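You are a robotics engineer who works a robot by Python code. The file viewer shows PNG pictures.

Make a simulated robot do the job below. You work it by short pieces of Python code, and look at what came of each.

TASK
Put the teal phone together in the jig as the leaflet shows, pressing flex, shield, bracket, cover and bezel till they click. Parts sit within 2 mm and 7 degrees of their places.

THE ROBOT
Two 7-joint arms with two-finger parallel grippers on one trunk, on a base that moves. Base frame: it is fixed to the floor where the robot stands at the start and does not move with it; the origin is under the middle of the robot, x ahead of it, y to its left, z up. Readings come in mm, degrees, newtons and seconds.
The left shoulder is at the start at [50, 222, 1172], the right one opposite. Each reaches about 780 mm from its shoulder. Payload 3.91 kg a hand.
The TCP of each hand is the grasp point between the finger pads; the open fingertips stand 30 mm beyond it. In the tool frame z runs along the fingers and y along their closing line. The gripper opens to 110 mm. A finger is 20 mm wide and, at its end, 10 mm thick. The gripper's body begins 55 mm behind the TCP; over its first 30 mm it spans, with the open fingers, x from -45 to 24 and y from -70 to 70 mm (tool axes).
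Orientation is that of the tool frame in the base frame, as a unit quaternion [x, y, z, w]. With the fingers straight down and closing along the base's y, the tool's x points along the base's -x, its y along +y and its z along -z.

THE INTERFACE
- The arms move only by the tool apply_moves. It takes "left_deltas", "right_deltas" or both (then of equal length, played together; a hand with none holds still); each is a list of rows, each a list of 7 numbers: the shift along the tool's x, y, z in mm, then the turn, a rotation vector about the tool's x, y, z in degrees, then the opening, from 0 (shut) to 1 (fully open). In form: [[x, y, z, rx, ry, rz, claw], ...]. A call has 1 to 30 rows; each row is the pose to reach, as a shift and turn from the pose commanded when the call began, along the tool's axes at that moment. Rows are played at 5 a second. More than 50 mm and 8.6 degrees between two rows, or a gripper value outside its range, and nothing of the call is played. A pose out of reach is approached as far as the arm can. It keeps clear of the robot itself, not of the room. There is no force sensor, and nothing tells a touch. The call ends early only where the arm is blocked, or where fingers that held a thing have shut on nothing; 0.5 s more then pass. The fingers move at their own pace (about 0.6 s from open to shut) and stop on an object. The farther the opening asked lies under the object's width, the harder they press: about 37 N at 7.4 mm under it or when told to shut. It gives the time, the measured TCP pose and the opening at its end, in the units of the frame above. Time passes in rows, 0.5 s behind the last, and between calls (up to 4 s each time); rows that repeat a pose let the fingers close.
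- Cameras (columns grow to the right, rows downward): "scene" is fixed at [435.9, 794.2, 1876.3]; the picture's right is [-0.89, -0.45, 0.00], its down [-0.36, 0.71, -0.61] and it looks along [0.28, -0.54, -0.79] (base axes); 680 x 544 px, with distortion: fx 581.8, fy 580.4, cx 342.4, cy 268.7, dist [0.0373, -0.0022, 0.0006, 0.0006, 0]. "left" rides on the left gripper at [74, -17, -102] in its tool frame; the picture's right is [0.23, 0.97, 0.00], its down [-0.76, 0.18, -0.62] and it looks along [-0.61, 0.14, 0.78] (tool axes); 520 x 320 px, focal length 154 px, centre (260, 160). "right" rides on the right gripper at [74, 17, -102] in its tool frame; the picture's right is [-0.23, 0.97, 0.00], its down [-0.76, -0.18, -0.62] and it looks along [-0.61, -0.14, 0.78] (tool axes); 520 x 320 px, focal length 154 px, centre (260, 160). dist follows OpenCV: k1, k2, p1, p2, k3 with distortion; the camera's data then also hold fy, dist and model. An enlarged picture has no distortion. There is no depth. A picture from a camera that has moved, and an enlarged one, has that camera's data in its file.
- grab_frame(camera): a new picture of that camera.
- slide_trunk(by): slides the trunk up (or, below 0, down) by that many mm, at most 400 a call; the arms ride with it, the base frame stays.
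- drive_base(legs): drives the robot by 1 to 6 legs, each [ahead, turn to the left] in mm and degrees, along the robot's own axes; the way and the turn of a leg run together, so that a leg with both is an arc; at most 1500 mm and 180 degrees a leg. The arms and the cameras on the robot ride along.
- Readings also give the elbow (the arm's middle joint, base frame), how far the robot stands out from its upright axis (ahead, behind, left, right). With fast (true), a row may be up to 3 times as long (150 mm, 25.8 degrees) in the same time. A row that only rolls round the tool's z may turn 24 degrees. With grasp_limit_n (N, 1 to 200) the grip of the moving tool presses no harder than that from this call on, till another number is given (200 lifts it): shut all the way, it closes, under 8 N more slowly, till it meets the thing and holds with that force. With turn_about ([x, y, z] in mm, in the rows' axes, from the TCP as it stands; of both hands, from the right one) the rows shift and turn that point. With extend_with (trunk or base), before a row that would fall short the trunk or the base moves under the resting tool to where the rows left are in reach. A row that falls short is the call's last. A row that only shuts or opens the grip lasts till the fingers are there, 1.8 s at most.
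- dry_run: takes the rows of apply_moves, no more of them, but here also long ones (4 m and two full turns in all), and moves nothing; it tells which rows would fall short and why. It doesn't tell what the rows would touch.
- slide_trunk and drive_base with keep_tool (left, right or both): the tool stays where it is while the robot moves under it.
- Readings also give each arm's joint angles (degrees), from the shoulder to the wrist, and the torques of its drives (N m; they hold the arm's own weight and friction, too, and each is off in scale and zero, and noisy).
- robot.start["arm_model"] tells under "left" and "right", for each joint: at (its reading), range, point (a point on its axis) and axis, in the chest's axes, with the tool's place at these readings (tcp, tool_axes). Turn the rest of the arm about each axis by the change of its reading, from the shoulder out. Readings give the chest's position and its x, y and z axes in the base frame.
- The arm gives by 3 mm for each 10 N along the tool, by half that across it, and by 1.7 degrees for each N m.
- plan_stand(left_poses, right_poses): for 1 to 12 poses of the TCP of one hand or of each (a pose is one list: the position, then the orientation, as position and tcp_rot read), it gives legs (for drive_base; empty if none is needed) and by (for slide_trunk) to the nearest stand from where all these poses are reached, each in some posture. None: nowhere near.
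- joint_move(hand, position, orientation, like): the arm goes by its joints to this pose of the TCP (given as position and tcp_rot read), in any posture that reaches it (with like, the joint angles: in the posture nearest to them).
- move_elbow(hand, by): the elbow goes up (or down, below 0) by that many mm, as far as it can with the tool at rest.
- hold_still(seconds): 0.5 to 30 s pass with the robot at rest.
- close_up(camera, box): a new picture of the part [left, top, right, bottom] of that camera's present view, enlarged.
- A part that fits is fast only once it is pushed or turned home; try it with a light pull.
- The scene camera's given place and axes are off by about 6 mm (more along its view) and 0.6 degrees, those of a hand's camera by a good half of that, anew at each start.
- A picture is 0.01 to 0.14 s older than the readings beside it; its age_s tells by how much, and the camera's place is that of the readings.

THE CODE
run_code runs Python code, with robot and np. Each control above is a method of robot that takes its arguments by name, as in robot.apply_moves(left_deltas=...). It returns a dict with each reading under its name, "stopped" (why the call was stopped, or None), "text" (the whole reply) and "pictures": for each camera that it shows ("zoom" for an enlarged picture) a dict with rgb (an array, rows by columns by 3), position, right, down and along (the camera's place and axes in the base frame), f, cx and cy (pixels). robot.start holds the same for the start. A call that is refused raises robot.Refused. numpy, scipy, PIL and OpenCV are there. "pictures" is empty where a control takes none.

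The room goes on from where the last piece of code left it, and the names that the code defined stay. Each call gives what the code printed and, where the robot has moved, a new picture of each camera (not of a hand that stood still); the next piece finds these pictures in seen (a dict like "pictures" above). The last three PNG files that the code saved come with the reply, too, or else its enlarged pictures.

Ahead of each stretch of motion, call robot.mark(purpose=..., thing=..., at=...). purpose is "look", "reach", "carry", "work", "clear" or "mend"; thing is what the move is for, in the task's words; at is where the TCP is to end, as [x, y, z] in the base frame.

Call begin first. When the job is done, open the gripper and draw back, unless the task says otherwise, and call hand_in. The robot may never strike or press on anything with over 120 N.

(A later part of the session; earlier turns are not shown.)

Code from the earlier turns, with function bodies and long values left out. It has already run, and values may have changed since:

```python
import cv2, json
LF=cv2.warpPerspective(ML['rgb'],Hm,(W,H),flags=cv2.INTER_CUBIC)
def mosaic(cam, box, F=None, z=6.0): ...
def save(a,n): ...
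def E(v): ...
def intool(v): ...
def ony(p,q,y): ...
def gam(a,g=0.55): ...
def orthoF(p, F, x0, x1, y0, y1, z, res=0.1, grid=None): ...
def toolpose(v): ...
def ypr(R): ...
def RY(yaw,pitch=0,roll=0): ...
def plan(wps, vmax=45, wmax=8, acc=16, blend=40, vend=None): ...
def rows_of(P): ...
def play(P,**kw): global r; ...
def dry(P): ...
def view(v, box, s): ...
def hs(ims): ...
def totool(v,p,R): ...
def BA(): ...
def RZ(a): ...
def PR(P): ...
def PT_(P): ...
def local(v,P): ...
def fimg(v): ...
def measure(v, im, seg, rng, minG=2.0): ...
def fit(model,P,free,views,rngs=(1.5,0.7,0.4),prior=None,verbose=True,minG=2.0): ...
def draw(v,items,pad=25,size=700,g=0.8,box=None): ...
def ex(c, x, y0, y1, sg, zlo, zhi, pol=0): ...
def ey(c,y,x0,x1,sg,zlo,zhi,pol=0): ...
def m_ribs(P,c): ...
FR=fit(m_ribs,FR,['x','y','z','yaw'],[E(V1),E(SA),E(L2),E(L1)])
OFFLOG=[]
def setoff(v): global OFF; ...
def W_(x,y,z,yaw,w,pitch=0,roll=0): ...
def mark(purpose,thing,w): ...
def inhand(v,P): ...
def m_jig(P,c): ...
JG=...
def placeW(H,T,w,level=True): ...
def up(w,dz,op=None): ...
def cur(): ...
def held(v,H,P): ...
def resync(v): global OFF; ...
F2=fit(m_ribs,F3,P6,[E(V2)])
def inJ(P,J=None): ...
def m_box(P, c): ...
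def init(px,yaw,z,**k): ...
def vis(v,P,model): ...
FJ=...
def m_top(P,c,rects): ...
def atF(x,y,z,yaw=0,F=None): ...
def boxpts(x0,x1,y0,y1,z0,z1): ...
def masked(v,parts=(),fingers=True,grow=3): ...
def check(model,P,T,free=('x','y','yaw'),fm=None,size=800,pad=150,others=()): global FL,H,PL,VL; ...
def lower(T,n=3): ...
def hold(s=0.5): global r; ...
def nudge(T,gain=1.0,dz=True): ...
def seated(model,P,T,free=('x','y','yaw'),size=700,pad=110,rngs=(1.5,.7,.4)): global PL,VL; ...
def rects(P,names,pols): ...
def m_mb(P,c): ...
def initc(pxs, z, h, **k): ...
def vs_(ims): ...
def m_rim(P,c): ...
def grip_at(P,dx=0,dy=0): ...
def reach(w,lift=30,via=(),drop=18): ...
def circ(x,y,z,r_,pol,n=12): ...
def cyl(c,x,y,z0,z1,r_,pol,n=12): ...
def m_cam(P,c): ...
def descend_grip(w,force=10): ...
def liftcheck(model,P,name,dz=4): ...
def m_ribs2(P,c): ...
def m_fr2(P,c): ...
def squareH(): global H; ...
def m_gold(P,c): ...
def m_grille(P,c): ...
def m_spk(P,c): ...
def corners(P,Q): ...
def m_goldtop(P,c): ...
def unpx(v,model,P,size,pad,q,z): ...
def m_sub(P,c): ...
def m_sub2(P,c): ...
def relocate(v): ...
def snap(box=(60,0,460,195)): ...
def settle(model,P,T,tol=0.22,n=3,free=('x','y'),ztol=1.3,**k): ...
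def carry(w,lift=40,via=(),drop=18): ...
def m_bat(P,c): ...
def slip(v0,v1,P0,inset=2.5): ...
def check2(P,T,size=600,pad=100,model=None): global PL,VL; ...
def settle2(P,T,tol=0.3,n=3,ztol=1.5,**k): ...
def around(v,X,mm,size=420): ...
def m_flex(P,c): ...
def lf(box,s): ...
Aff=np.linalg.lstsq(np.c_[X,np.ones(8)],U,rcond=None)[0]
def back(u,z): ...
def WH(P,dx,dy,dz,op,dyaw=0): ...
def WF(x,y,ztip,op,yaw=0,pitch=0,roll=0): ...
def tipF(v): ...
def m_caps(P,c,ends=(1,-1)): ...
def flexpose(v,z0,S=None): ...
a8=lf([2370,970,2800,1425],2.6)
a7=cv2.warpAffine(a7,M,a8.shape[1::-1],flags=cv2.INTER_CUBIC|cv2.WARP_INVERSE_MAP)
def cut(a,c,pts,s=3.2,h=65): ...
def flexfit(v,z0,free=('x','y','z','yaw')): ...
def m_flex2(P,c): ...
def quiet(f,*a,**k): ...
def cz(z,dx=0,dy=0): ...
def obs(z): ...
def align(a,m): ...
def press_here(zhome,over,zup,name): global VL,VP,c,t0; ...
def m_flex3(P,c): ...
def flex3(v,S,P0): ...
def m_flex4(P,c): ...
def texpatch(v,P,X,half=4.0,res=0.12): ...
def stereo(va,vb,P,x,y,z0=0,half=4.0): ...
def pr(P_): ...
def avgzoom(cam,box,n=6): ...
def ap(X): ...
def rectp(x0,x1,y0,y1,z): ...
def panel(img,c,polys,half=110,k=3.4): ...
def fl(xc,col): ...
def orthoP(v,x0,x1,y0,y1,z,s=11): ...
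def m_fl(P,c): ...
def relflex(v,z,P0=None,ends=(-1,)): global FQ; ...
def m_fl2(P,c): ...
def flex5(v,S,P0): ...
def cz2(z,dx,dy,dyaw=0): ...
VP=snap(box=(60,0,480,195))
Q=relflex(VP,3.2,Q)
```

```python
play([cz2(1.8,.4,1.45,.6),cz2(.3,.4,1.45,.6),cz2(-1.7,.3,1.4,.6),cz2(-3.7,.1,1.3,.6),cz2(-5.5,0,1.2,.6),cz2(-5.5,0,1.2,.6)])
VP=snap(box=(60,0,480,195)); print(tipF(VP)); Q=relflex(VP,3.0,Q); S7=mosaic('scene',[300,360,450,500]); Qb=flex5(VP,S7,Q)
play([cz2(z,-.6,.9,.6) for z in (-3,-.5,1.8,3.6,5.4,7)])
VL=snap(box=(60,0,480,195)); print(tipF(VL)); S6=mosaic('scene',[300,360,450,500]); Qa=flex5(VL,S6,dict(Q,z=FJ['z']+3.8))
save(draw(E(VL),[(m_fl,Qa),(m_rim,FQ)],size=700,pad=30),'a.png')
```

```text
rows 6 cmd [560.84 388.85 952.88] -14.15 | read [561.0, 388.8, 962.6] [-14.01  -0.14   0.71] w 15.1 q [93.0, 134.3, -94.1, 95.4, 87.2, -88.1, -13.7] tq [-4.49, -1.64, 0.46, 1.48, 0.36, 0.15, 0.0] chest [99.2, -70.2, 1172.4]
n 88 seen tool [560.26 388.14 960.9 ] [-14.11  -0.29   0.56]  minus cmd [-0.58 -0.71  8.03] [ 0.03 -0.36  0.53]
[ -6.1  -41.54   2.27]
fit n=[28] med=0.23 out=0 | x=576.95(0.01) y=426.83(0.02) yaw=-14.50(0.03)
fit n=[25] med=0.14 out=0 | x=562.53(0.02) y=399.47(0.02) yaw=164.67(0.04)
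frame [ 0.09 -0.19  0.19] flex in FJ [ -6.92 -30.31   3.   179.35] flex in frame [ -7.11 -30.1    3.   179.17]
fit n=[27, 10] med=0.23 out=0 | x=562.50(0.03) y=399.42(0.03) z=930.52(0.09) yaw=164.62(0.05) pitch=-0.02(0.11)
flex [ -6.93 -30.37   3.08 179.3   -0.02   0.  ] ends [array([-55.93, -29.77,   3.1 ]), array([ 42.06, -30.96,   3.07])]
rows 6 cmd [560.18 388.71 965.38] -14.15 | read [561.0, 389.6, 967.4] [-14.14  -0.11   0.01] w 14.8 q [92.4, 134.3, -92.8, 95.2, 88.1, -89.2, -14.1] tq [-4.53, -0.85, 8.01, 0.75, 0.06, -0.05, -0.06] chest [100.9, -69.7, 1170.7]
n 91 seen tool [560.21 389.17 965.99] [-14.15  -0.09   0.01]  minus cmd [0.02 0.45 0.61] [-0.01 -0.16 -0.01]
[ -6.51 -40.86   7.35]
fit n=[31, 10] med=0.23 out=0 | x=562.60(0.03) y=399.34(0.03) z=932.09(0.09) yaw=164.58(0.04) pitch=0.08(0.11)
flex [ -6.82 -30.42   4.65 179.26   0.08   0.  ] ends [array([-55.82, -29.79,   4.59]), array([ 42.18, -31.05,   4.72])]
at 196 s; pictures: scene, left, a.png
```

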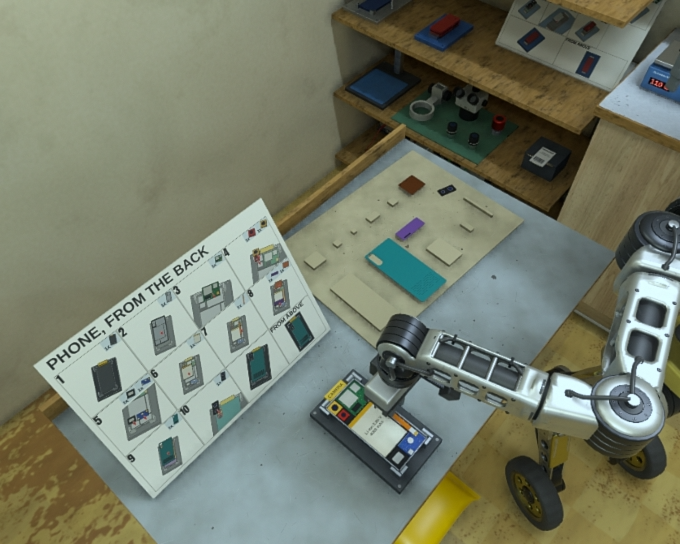

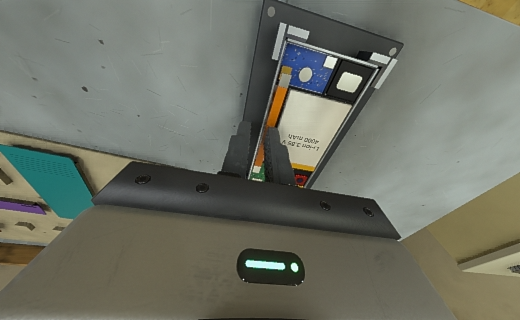

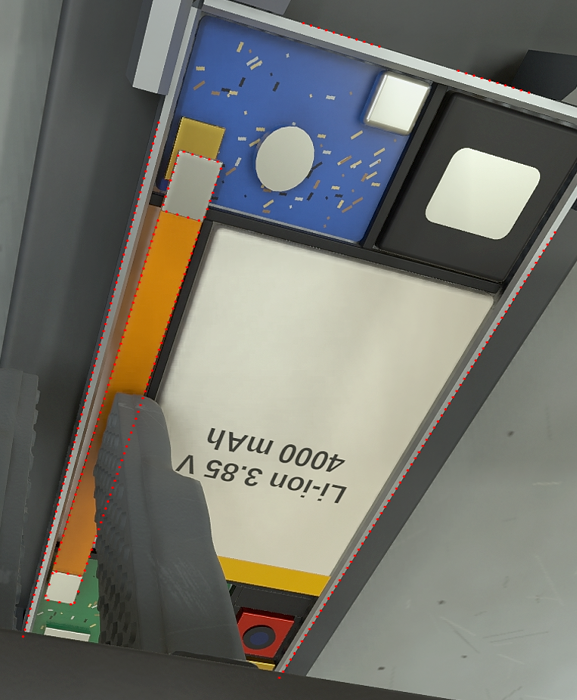

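```python
z4=avgzoom('scene',[238,212,292,282],4); z5=avgzoom('scene',[112,372,170,444],4)
save(np.hstack([cv2.resize(z4['rgb'],None,fx=1.6,fy=1.6,interpolation=cv2.INTER_CUBIC),cv2.resize(z5['rgb'],None,fx=1.6,fy=1.6,interpolation=cv2.INTER_CUBIC)]),'a.png')
zc=avgzoom('scene',[320,390,360,428],4); zs_=avgzoom('scene',[380,425,432,478],4)
save(np.hstack([cv2.resize(zc['rgb'],None,fx=1.5,fy=1.5,interpolation=cv2.INTER_CUBIC),cv2.resize(zs_['rgb'],None,fx=1.5,fy=1.5,interpolation=cv2.INTER_CUBIC)]),'b.png')
save(cv2.resize(LF,None,fx=.66,fy=.66,interpolation=cv2.INTER_AREA),'c.png')
print(pr(F2),pr(FR))
```

```text
{'x': 712.36, 'y': 202.67, 'z': 917.58, 'yaw': -18.36, 'hr': 1.9, 'wr': 2.0, 'xa': -52.0, 'xb': 32.0, 'ya': -24.0, 'yb': 7.0, 'yc': 15.0, 'xg': 58.0, 'xr': 48.0, 'yr': 26.0, 'rr': 8.0, 'a': 80.0, 'b': 38.05, 'hw': 5.0, 'pitch': 0.07, 'roll': -0.12} {'x': 712.56, 'y': 201.14, 'z': 917.48, 'yaw': -18.45, 'hr': 1.9, 'wr': 2.0, 'xa': -52.0, 'xb': 32.0, 'ya': -24.0, 'yb': 7.0, 'yc': 15.0, 'xg': 58.0, 'xr': 48.0, 'yr': 26.0, 'rr': 8.0, 'a': 80.0, 'b': 38.05, 'hw': 5.0, 'pitch': 0.0, 'roll': 0.0}
at 196 s; pictures: c.png
```

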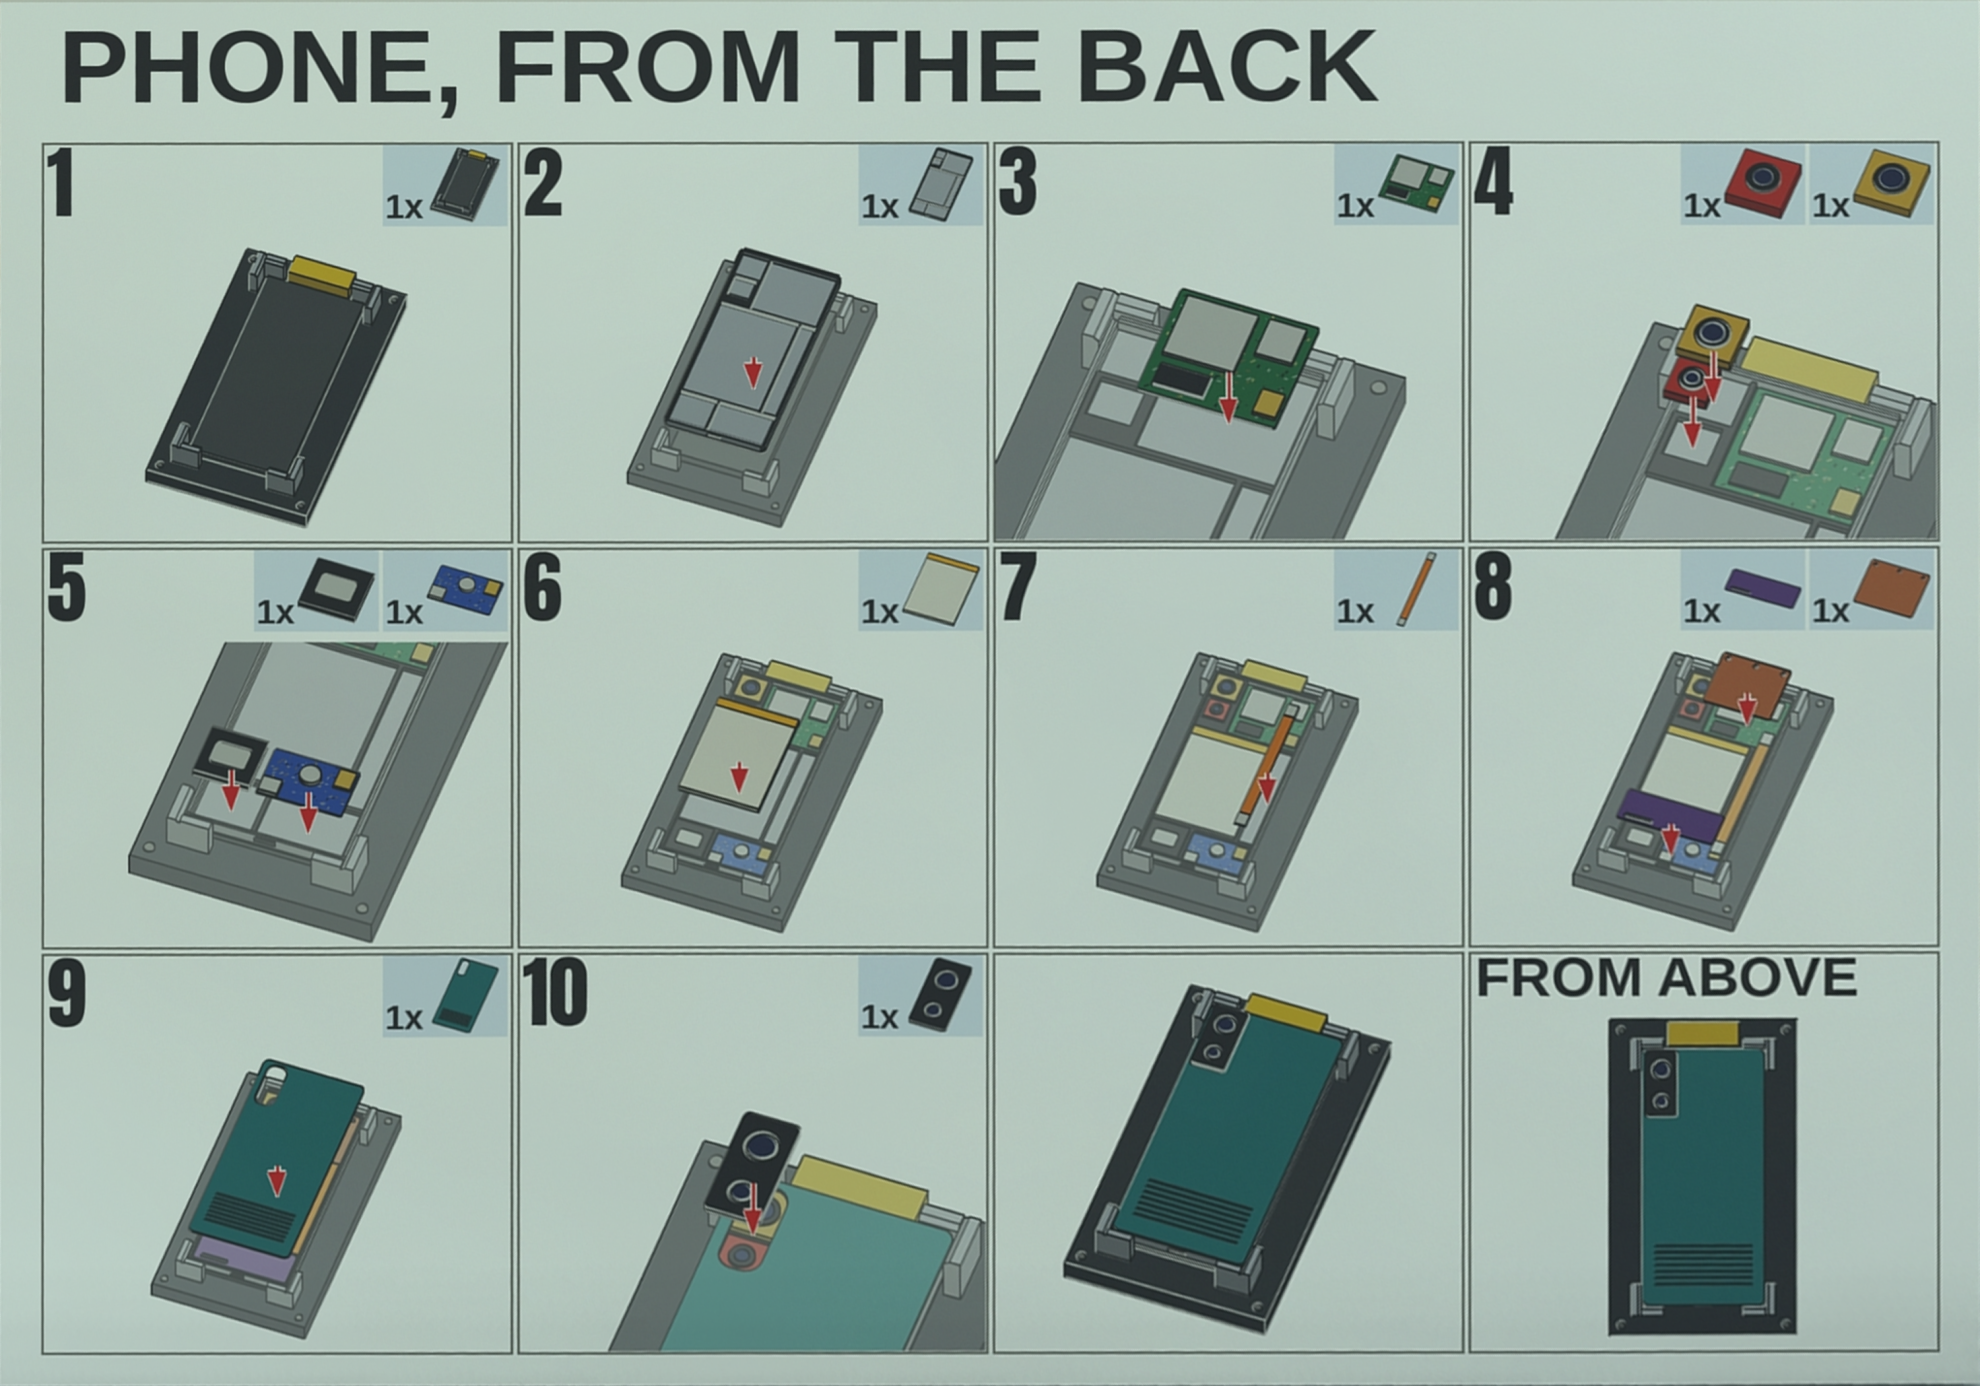

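View /workdir/runs/start0/a.png

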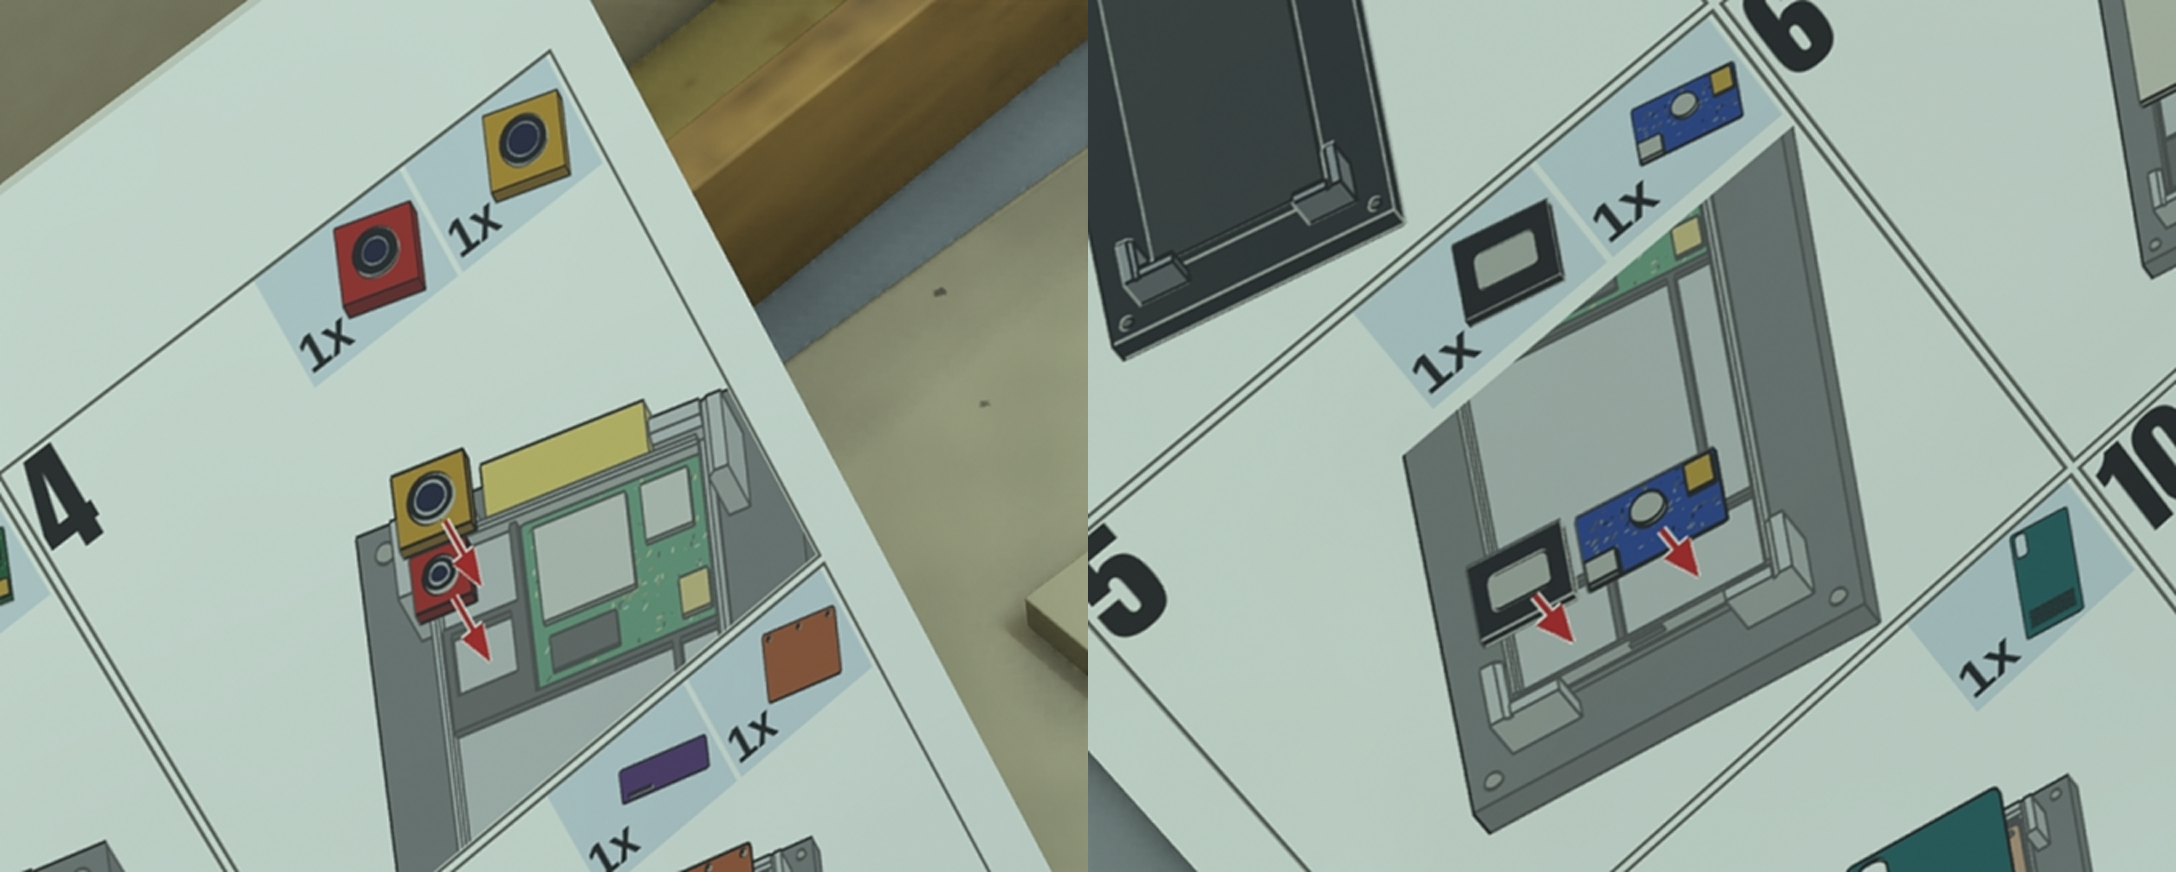

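View /workdir/runs/start0/b.png

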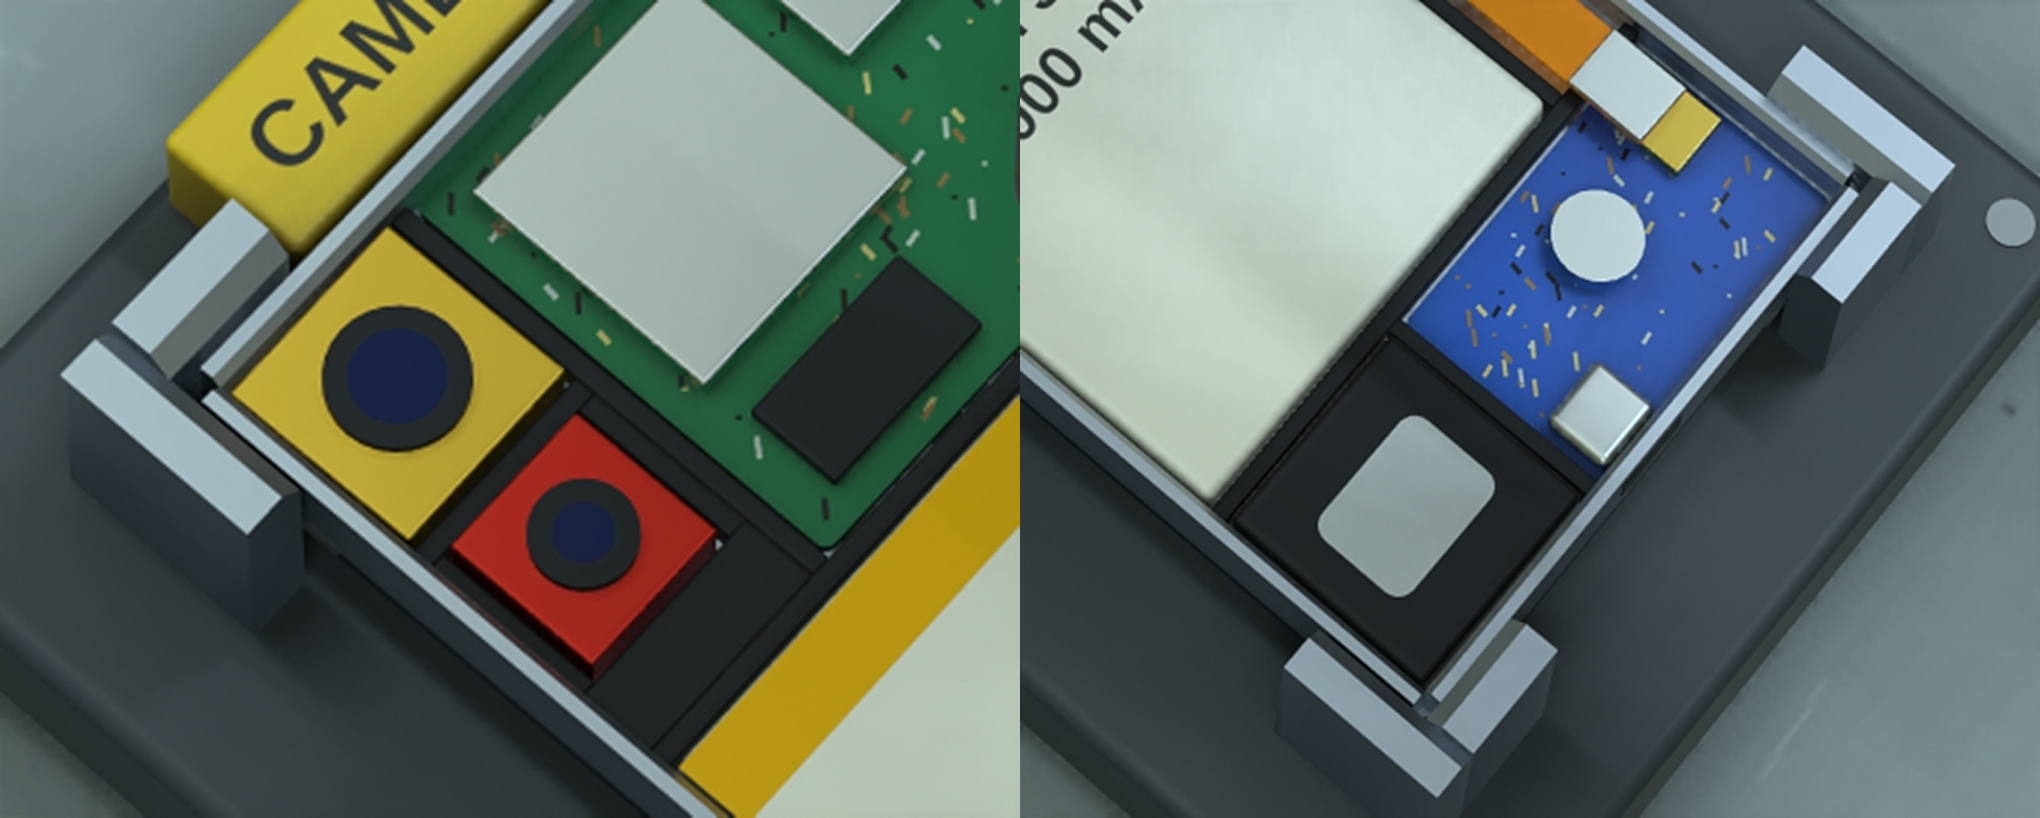

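```python
t0=tipF(VL); c=cur(); mark('work','flex',cz(2.0,-.7,-.6))
play([cz(6.0,-.6,-.6),cz(4.8,-.7,-.6),cz(3.6,-.7,-.6),cz(2.0,-.7,-.6)])
VP=snap(box=(60,0,480,195)); print(tipF(VP)); Q=relflex(VP,3.2,Qa)
save(draw(E(VP),[(m_fl,Q),(m_rim,FQ)],size=500,pad=30),'a.png')
```

```text
rows 4 cmd [559.35 388.31 960.03] -14.15 | read [560.4, 389.0, 963.4] [-14.14  -0.11   0.01] w 14.8 q [92.6, 134.4, -93.6, 95.4, 87.9, -88.4, -13.9] tq [-3.69, -1.03, 6.46, 1.39, -0.03, 0.07, -0.01] chest [100.7, -69.8, 1170.7]
n 86 seen tool [559.56 388.26 961.61] [-14.13  -0.07  -0.01]  minus cmd [ 0.2  -0.05  1.59] [ 0.01 -0.14 -0.03]
[ -6.91 -41.91   2.97]
fit n=[28] med=0.19 out=0 | x=577.00(0.02) y=426.84(0.02) yaw=-14.50(0.03)
fit n=[22] med=0.12 out=0 | x=562.57(0.02) y=399.48(0.02) yaw=164.67(0.04)
frame [ 0.14 -0.17  0.19] flex in FJ [ -6.88 -30.29   3.2  179.36] flex in frame [ -7.12 -30.1    3.2  179.17]
at 197 s; pictures: scene, left, a.png
```

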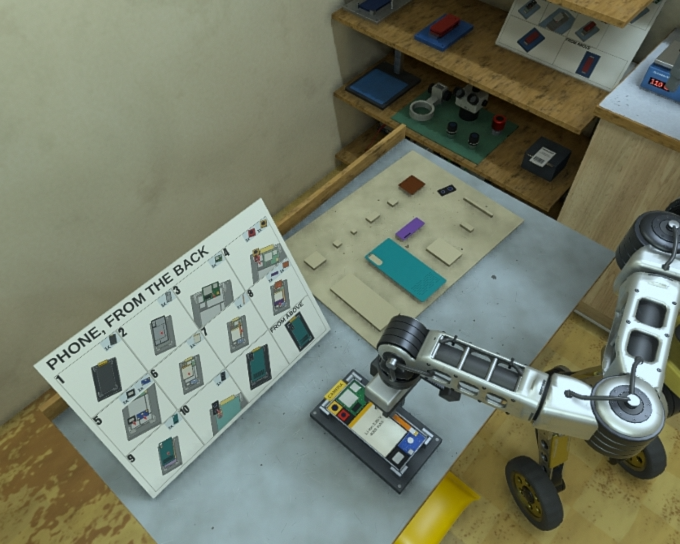

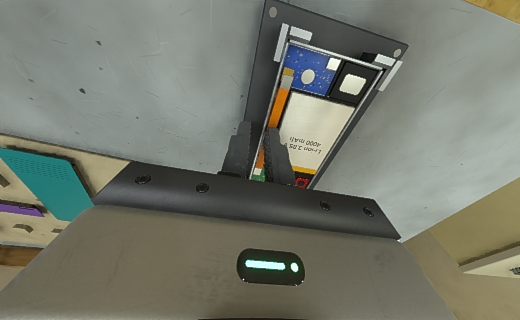

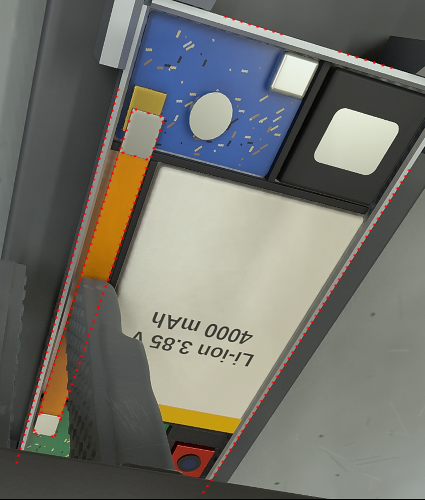

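```python
def lat(z): k=(2.0-z)/21; return (-.7-.3*k,-.6-1.1*k)
try:
    play([cz(z,*lat(z)) for z in list(np.linspace(2,-19,9)[1:])+[-19]])
    VP=snap(box=(60,0,480,195)); print(tipF(VP)); Q=relflex(VP,2.7,Q); S7=mosaic('scene',[300,360,450,500]); Qb=flex5(VP,S7,Q)
    play([cz(z,*lat(min(z,2))) for z in (-15,-10,-5,-1,1.8,3.6,5.4,7)])
except RuntimeError as e_: print(e_)
VL=snap(box=(60,0,480,195)); print(tipF(VL)); S6=mosaic('scene',[300,360,450,500]); Qa=flex5(VL,S6,dict(Q,z=FJ['z']+3.8))
save(draw(E(VP),[(m_fl,Qb),(m_rim,FQ)],size=700,pad=30),'a.png')
```

```text
rows 9 cmd [558.79 387.32 939.03] -14.15 | read [559.5, 387.8, 961.2] [-14.37  -0.58   1.81] w 15.3 q [94.1, 134.6, -94.9, 96.1, 85.5, -87.6, -13.3] tq [-4.47, -1.65, -11.43, 1.71, 1.39, 0.07, 0.01] chest [97.6, -71.5, 1173.3]
n 90 seen tool [558.94 387.03 960.19] [-14.16  -0.68   1.7 ]  minus cmd [ 0.15 -0.29 21.16] [-0.01 -0.75  1.68]
[ -6.88 -42.33   1.56]
fit n=[28] med=0.31 out=0 | x=577.01(0.02) y=426.73(0.03) yaw=-14.50(0.04)
fit n=[22] med=0.14 out=0 | x=562.58(0.02) y=399.35(0.03) yaw=164.58(0.04)
frame [ 0.18 -0.27  0.18] flex in FJ [ -6.84 -30.41   2.7  179.26] flex in frame [ -7.12 -30.12   2.7  179.08]
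fit n=[26, 10] med=0.28 out=0 | x=562.52(0.03) y=399.30(0.04) z=930.26(0.09) yaw=164.55(0.05) pitch=-0.07(0.10)
flex [ -6.88 -30.48   2.82 179.23  -0.07   0.  ] ends [array([-55.88, -29.82,   2.88]), array([ 42.11, -31.14,   2.76])]
rows 8 cmd [559.35 388.31 965.03] -14.15 | read [560.2, 389.4, 965.9] [-14.02   0.26   0.2 ] w 15.1 q [93.3, 134.5, -93.2, 95.5, 87.5, -89.4, -14.0] tq [-4.62, -2.21, 7.86, 1.24, 0.05, -0.06, -0.02] chest [100.8, -69.1, 1172.0]
n 87 seen tool [559.32 388.46 965.17] [-14.12  -0.07  -0.01]  minus cmd [-0.04  0.14  0.15] [ 0.02 -0.14 -0.04]
[ -7.2  -41.79   6.53]
fit n=[30, 10] med=0.21 out=0 | x=562.40(0.03) y=399.60(0.03) z=932.09(0.09) yaw=164.61(0.04) pitch=0.08(0.11)
flex [ -7.08 -30.22   4.65 179.3    0.08   0.  ] ends [array([-56.07, -29.62,   4.58]), array([ 41.92, -30.82,   4.72])]
at 201 s; pictures: scene, left, a.png
```

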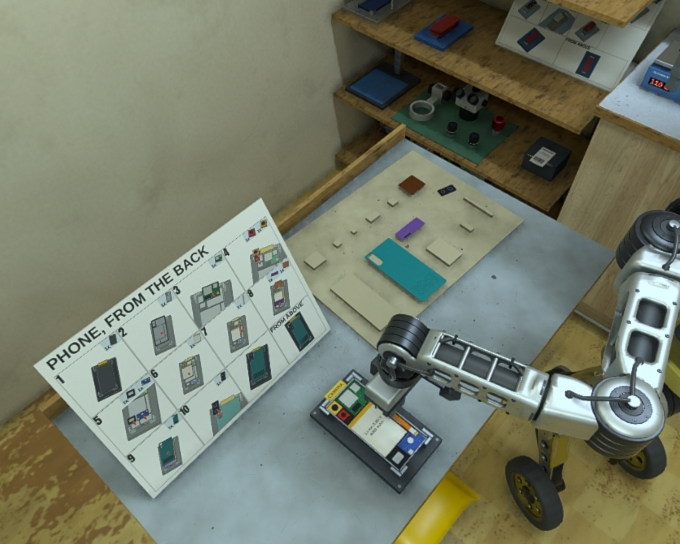

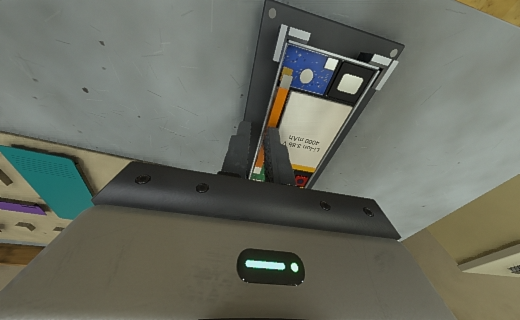

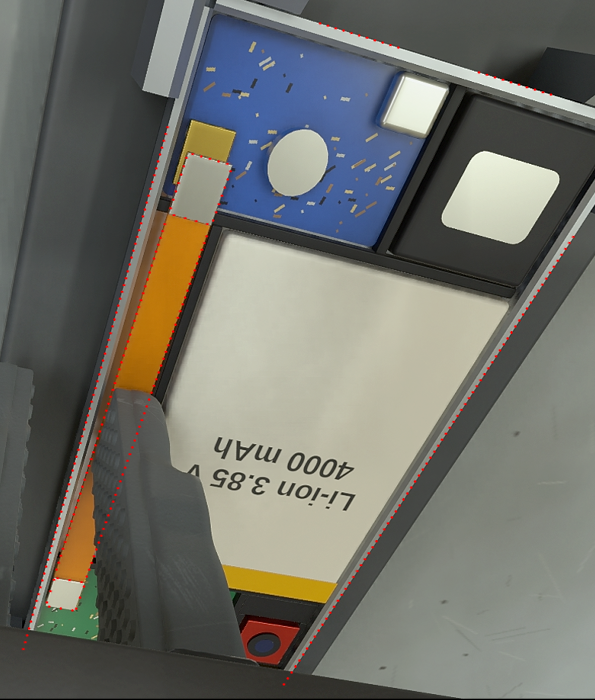

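```python
def cen(img,c,dx,dy,col=None,show=None):
    # centroid of a face inside its dark outline, in panel pixels
    u=ap(c)[0]; m=np.zeros(img.shape[:2],np.uint8); k=4
    x0,y0=int(u[0]-260),int(u[1]-260); x0=max(x0,0); y0=max(y0,0)
    sub_=cv2.resize(img[y0:y0+520,x0:x0+520].astype(np.float32),None,fx=k,fy=k,interpolation=cv2.INTER_CUBIC)
    q=(rectp(c[0]-dx,c[0]+dx,c[1]-dy,c[1]+dy,c[2])-[x0,y0]+.5)*k-.5
    m=np.zeros(sub_.shape[:2],np.uint8); cv2.fillConvexPoly(m,np.int32(q),1)
    g_=sub_[...,0]; hi=np.percentile(g_[m>0],80); lo_=np.percentile(g_[m>0],4); b_=(g_>(hi+lo_)/2+4)&(m>0)
    n,lab=cv2.connectedComponents(b_.astype(np.uint8)); j=np.bincount(lab[lab>0]).argmax(); yy,xx=np.nonzero(lab==j)
    uu=(np.array([xx.mean(),yy.mean()])+.5)/k-.5+[x0,y0]; return uu-u, len(xx)/k/k/abs(np.linalg.det(Aff[:2]))
jg=lambda x,y: PR(FJ).T@(PT_(JG)+PR(JG)@[x,y,JG['zb']]-PT_(FJ))
for nm,img,c_,dx,dy in [('sockT7',a7,[41.5,-30.5,2.2],5.6,4.6),('sockB7',a7,[-60.5,-30.5,2.2],5.6,4.6),('capT8',a8,[41.5,-30.5,3.6],5.6,4.6),('capB8',a8,[-56.5,-30.5,3.6],5.4,4.6),
   ('strip8',a8,[-7.5,-30.5,3.0],44,4.6),('motor7',a7,[-63.5,-15,3.3],5.8,5.8),('motor8',a8,[-63.5,-15,3.3],5.8,5.8),('stripe8',a8,[26.8,6.5,4.2],4,29.5),
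   ('grille7',a7,[-66.5,22,3.8],7,9.5),('grille8',a8,[-66.5,22,3.8],7,9.5)]+[('screw%d'%i,im_,[-1+sx*93,sy*51,-10.6],3,3) for i,im_ in ((7,a7),(8,a8)) for sx,sy in ((1,-1),(-1,-1),(-1,1))]:
    d_,ar=cen(img,c_,dx,dy); print(nm,'dpx',d_,'as dx,dz (dy=0)',np.linalg.solve(Aff[[0,2]].T,d_),'area',round(ar,1))
```

```text
sockT7 dpx [1.68 0.11] as dx,dz (dy=0) [ 0.86 -1.17] area 57.0
sockB7 dpx [ 1.49 -0.35] as dx,dz (dy=0) [ 0.76 -0.9 ] area 57.3
capT8 dpx [ 2.09 -0.09] as dx,dz (dy=0) [ 1.07 -1.38] area 53.2
capB8 dpx [1.49 0.4 ] as dx,dz (dy=0) [ 0.76 -1.12] area 57.8
strip8 dpx [ 2.13 -1.19] as dx,dz (dy=0) [ 1.09 -1.07] area 578.0
motor7 dpx [0.67 0.72] as dx,dz (dy=0) [ 0.34 -0.67] area 55.9
motor8 dpx [0.22 1.05] as dx,dz (dy=0) [ 0.11 -0.46] area 55.1
stripe8 dpx [0.6  0.06] as dx,dz (dy=0) [ 0.3  -0.42] area 290.3
grille7 dpx [ 0.31 -0.8 ] as dx,dz (dy=0) [0.16 0.03] area 160.7
grille8 dpx [ 0.1  -0.18] as dx,dz (dy=0) [ 0.05 -0.01] area 158.5
screw7 dpx [1.49 1.57] as dx,dz (dy=0) [ 0.76 -1.48] area 11.4
screw7 dpx [0.5  1.08] as dx,dz (dy=0) [ 0.26 -0.66] area 11.5
screw7 dpx [-0.98  0.72] as dx,dz (dy=0) [-0.5   0.44] area 11.6
screw8 dpx [1.22 0.83] as dx,dz (dy=0) [ 0.62 -1.07] area 12.0
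screw8 dpx [0.43 1.25] as dx,dz (dy=0) [ 0.22 -0.67] area 12.0
screw8 dpx [-0.65  0.2 ] as dx,dz (dy=0) [-0.33  0.38] area 12.0
at 201 s; pictures: none, as the robot has not moved
```

```python
t0=tipF(VL); c=cur(); mark('work','flex',cz(3.0))
try:
    play([cz(z) for z in (14,22,22,8,-6,-6,-6,-2,1.8,4.5,7)])
except RuntimeError as e_: print(e_)
VL=snap(box=(60,0,480,195)); print(tipF(VL)); S6=mosaic('scene',[300,360,450,500]); Qa=flex5(VL,S6,dict(Qa,z=FJ['z']+3.8))
save(draw(E(VL),[(m_fl,Qa),(m_rim,FQ)],size=700,pad=30),'a.png')
```

```text
rows 11 cmd [559.35 388.31 965.49] -14.15 | read [560.6, 388.9, 965.7] [-14.02   0.13   0.1 ] w 15.1 q [92.5, 134.4, -93.2, 95.5, 88.0, -88.8, -13.8] tq [-4.66, -1.47, 8.05, 1.0, 0.08, -0.09, -0.06] chest [100.7, -69.2, 1171.9]
n 89 seen tool [559.72 387.92 964.95] [-14.13  -0.09   0.02]  minus cmd [ 0.37 -0.39 -0.54] [ 0.02 -0.16 -0.  ]
[ -6.66 -42.18   6.31]
fit n=[26, 10] med=0.20 out=0 | x=562.40(0.03) y=399.66(0.03) z=932.10(0.09) yaw=164.59(0.05) pitch=0.07(0.11)
flex [ -7.09 -30.15   4.66 179.28   0.07   0.  ] ends [array([-56.09, -29.54,   4.6 ]), array([ 41.91, -30.77,   4.72])]
at 203 s; pictures: scene, a.png
```

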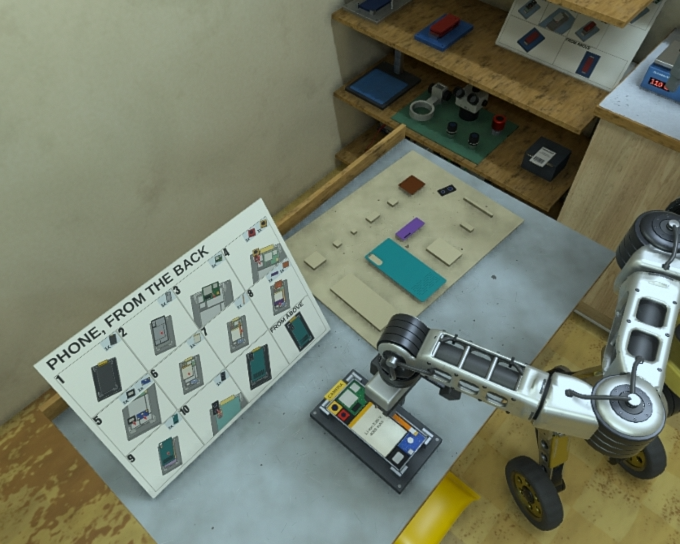

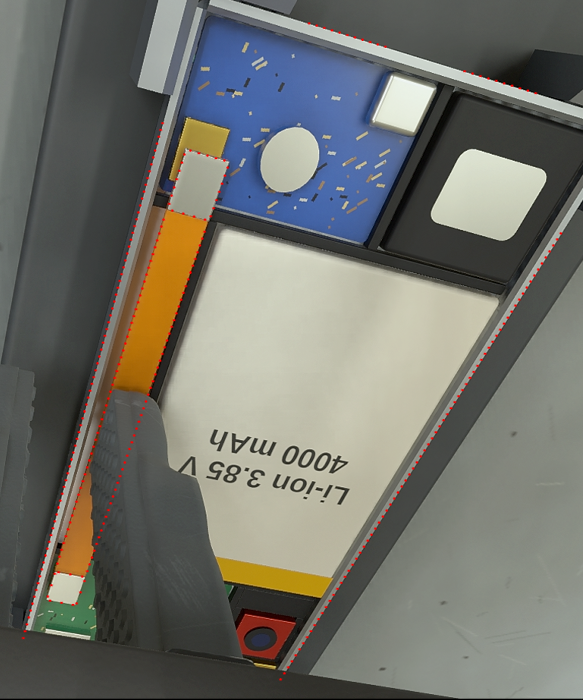

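```python
XQ=Qa
for C_,o_ in OFFLOG[-22:]: print(round(C_['yaw'],1),o_)
o75=[o_ for C_,o_ in OFFLOG if abs(C_['yaw']-75.3)<3]
OFF=np.mean(o75[-3:],0); print(OFF)
w=WF(-7.1,-25.2,7.5,110,yaw=90-.5); mark('reach','flex',w)
c=cur(); a_=up(c,13); a_[3]+=10; b_=up(w,12); b_[3]-=4
play(plan([a_,b_,w],blend=8,acc=16,vend=5))
VL=snap(box=(60,0,480,195)); print(tipF(VL)); setoff(VL)
save(cv2.resize(VL['rgb'],None,fx=.6,fy=.6,interpolation=cv2.INTER_AREA),'a.png')
```

```text
-14.6 [ 0.22  0.02  0.28 -0.07  0.    0.03 -0.31]
-14.5 [ 0.28 -0.55 -0.08 -0.16  0.    0.06 -0.26]
-14.5 [ 0.08  0.08  0.14 -0.17  0.    0.04 -0.27]
-14.5 [ 0.19  0.    0.09 -0.15  0.    0.04 -0.26]
-14.5 [ 0.27 -0.11  0.07 -0.16  0.    0.05 -0.27]
-14.5 [-0.29 -0.57  0.5  -0.21  0.   -0.1  -0.1 ]
-14.5 [-0.47  0.36 -0.13 -0.22  0.    0.    0.  ]
-103.5 [ 0.23  0.38  0.26  0.19  0.   -0.24 -0.01]
-104.5 [ 0.25 -0.23  0.3  -0.06  0.   -0.21 -0.28]
-104.3 [-0.3  -0.1  -0.55  0.09  0.   -0.18 -0.2 ]
-104.3 [ 0.04  0.04 -0.18  0.15  0.   -0.19 -0.22]
-104.3 [ 0.34 -0.01  0.21  0.08  0.   -0.14 -0.04]
-104.1 [-0.16  0.01  0.39  0.    0.    0.    0.  ]
75.1 [-0.44 -0.66  0.22 -0.    0.   -0.24 -0.17]
75.1 [-0.47 -1.27  0.19 -0.07  0.   -0.24 -0.14]
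75.1 [-0.83 -1.05 -0.1  -0.08  0.   -0.22 -0.16]
75.1 [-0.93 -0.86 -0.13 -0.07  0.   -0.22 -0.17]
75.4 [ 0.12 -0.75  0.48  0.    0.    0.    0.  ]
-14.7 [0.09 0.13 0.   0.   0.   0.   0.  ]
-14.7 [-1.04  0.49 -0.11  0.06  0.   -0.06 -0.02]
-14.7 [-1.05  0.49 -0.12  0.06  0.   -0.07 -0.02]
-14.7 [-0.08 -0.22  0.27  0.12  0.   -0.05 -0.11]
[-0.55 -0.89  0.08 -0.05  0.   -0.15 -0.11]
rows 17 cmd [564.2  405.35 966.06] 74.87 | read [564.9, 405.9, 968.3] [75.05  0.27  0.21] w 107.9 q [94.6, 133.2, -92.8, 90.6, 86.9, -90.9, 71.7] tq [-3.85, -1.54, 7.49, 1.52, -0.05, 0.05, -0.05] chest [100.8, -68.4, 1170.5]
n 62 seen tool [564.3  404.79 966.13] [75.06  0.06  0.12]  minus cmd [ 0.11 -0.56  0.07] [ 0.19 -0.09  0.01]
[ -6.62 -24.75   7.49]
at 207 s; pictures: scene, left, a.png
```

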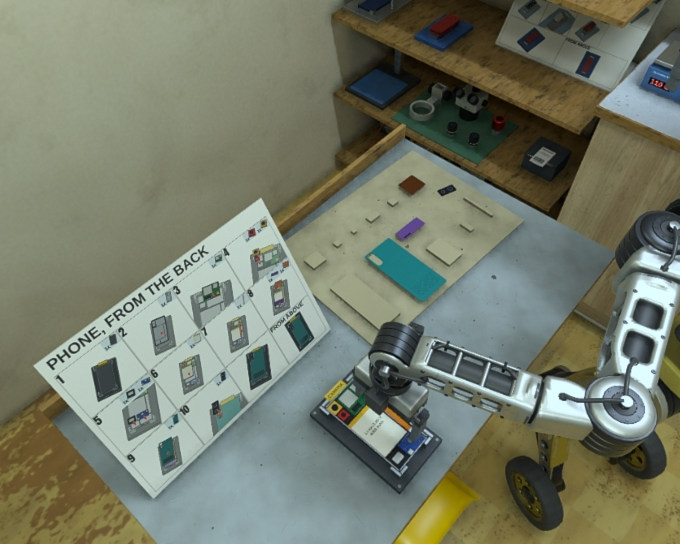

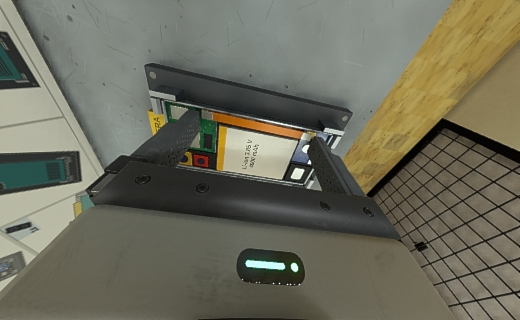

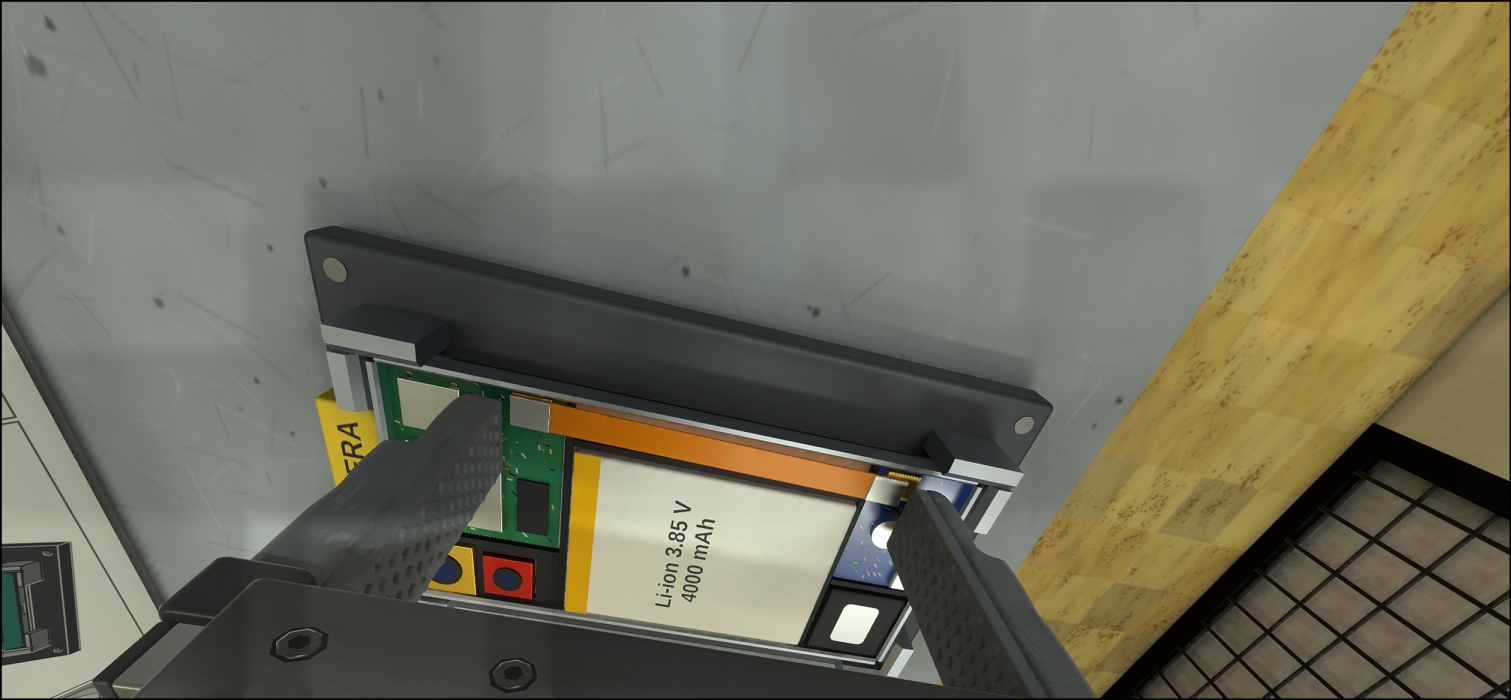

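```python
t0=tipF(VL); c=cur(); mark('reach','flex',cz(3.4,-.3,-.2))
play([up(cz(7.0,-.3,-.2),0,104),up(cz(6.6,-.3,-.2),0,104),up(cz(6.3,-.3,-.2),0,110),up(cz(6.0,-.3,-.2),0,110)])
VL=snap(box=(60,0,480,195)); print(tipF(VL)); setoff(VL)
save(around(E(VL),PT_(XQ),70)['rgb'] if False else cv2.resize(VL['rgb'][500:1100,600:1800],None,fx=.8,fy=.8),'a.png')
```

```text
rows 4 cmd [563.86 405.23 964.57] 74.87 | read [563.9, 406.5, 965.8] [75.05  0.27  0.21] w 110.0 q [94.7, 133.2, -93.0, 90.6, 86.9, -90.7, 71.7] tq [-4.23, -2.12, 7.81, 1.19, 0.03, 0.0, -0.02] chest [100.9, -68.4, 1170.5]
n 61 seen tool [564.16 404.86 964.85] [75.06  0.07  0.11]  minus cmd [ 0.31 -0.37  0.28] [ 0.19 -0.08 -0.  ]
[ -6.77 -24.72   6.21]
at 208 s; pictures: scene, a.png
```

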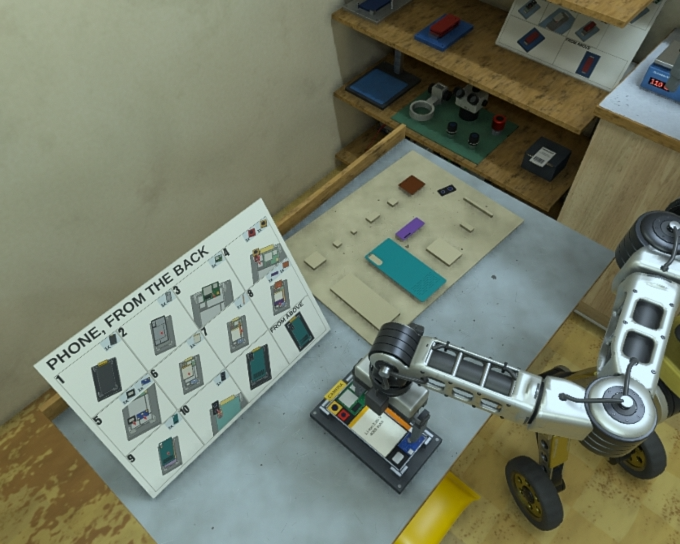

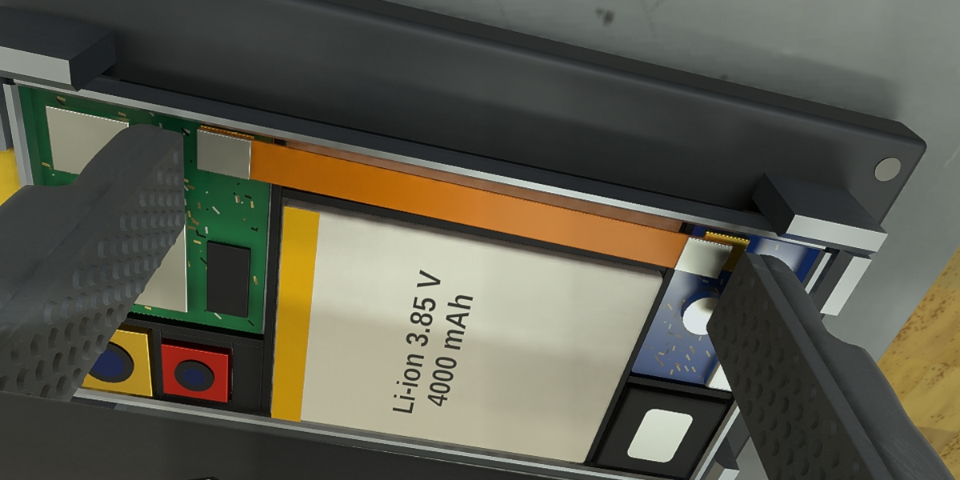

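```python
t0=tipF(VL); c=cur()
w=cz(3.1,-.1,0)
play([cz(4.6,-.1,0),w,w,up(w,0,0),up(w,0,0)],grasp_limit_n=10)
VG=snap(box=(60,0,480,195)); print(tipF(VG)); SG=mosaic('scene',[300,360,450,500])
def m_fl3(P,c): return [ey(c,s*P['b'],-42,42,s,-.7,0,[-1,-.7,0]) for s in (1,-1)]+m_caps(P,c)
Qg=fit(m_fl3,XQ,['x','y','yaw'],[masked(VG)],rngs=(1.2,.6,.4)); print(inJ(Qg,FJ)); H=inhand(VG,Qg)
c=cur(); t0=tipF(VG); mark('work','flex',up(c,3))
play([up(c,1),up(c,2),up(c,3)])
VL=snap(box=(60,0,480,195)); print(tipF(VL)); S6=mosaic('scene',[300,360,450,500])
Qh=held(VL,H,Qg); print('expected',inJ(Qh,FJ)); Q=fit(m_fl3,Qh,['x','y','yaw'],[masked(VL)],rngs=(1.2,.6,.4)); print('seen',inJ(Q,FJ))
d_=np.clip(128+3*(S6['rgb'].astype(int)-SG['rgb'].astype(int)),0,255).astype(np.uint8)
save(d_,'b.png'); save(draw(E(VL),[(m_fl3,Qh)],size=900,pad=60),'a.png')
```

```text
rows 5 cmd [563.76 405.25 961.46] 74.87 | read [564.2, 406.2, 962.6] [75.05  0.2   0.3 ] w 107.6 q [94.8, 133.2, -93.6, 90.6, 86.7, -90.3, 71.7] tq [-4.51, -2.2, 7.77, 1.26, 0.02, -0.01, -0.03] chest [100.9, -68.4, 1170.5]
n 60 seen tool [564.02 404.83 961.58] [75.07  0.03  0.18]  minus cmd [ 0.26 -0.42  0.12] [ 0.2  -0.12  0.07]
[ -6.93 -24.76   2.94]
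fit n=[33] med=0.66 out=0 | x=562.53(0.06) y=399.51(0.03) yaw=164.56(0.04)
[ -6.93 -30.28   4.66 179.25   0.07   0.  ]
rows 3 cmd [563.76 405.25 964.46] 74.87 | read [563.5, 405.7, 965.5] [75.05  0.18  0.14] w 107.6 q [94.6, 133.2, -93.0, 90.6, 86.9, -90.6, 71.7] tq [-4.64, -2.44, 7.88, 1.41, 0.07, -0.07, -0.01] chest [100.9, -68.5, 1170.5]
n 62 seen tool [564.03 404.95 964.54] [75.08  0.05  0.14]  minus cmd [ 0.27 -0.3   0.08] [ 0.22 -0.09  0.03]
[ -6.93 -24.65   5.9 ]
expected [ -6.93 -30.17   7.63 179.26   0.11   0.03]
fit n=[33] med=0.61 out=1 | x=562.55(0.06) y=399.58(0.03) yaw=164.51(0.04)
seen [ -6.93 -30.2    7.63 179.19   0.11   0.03]
at 210 s; pictures: scene, b.png, a.png
```

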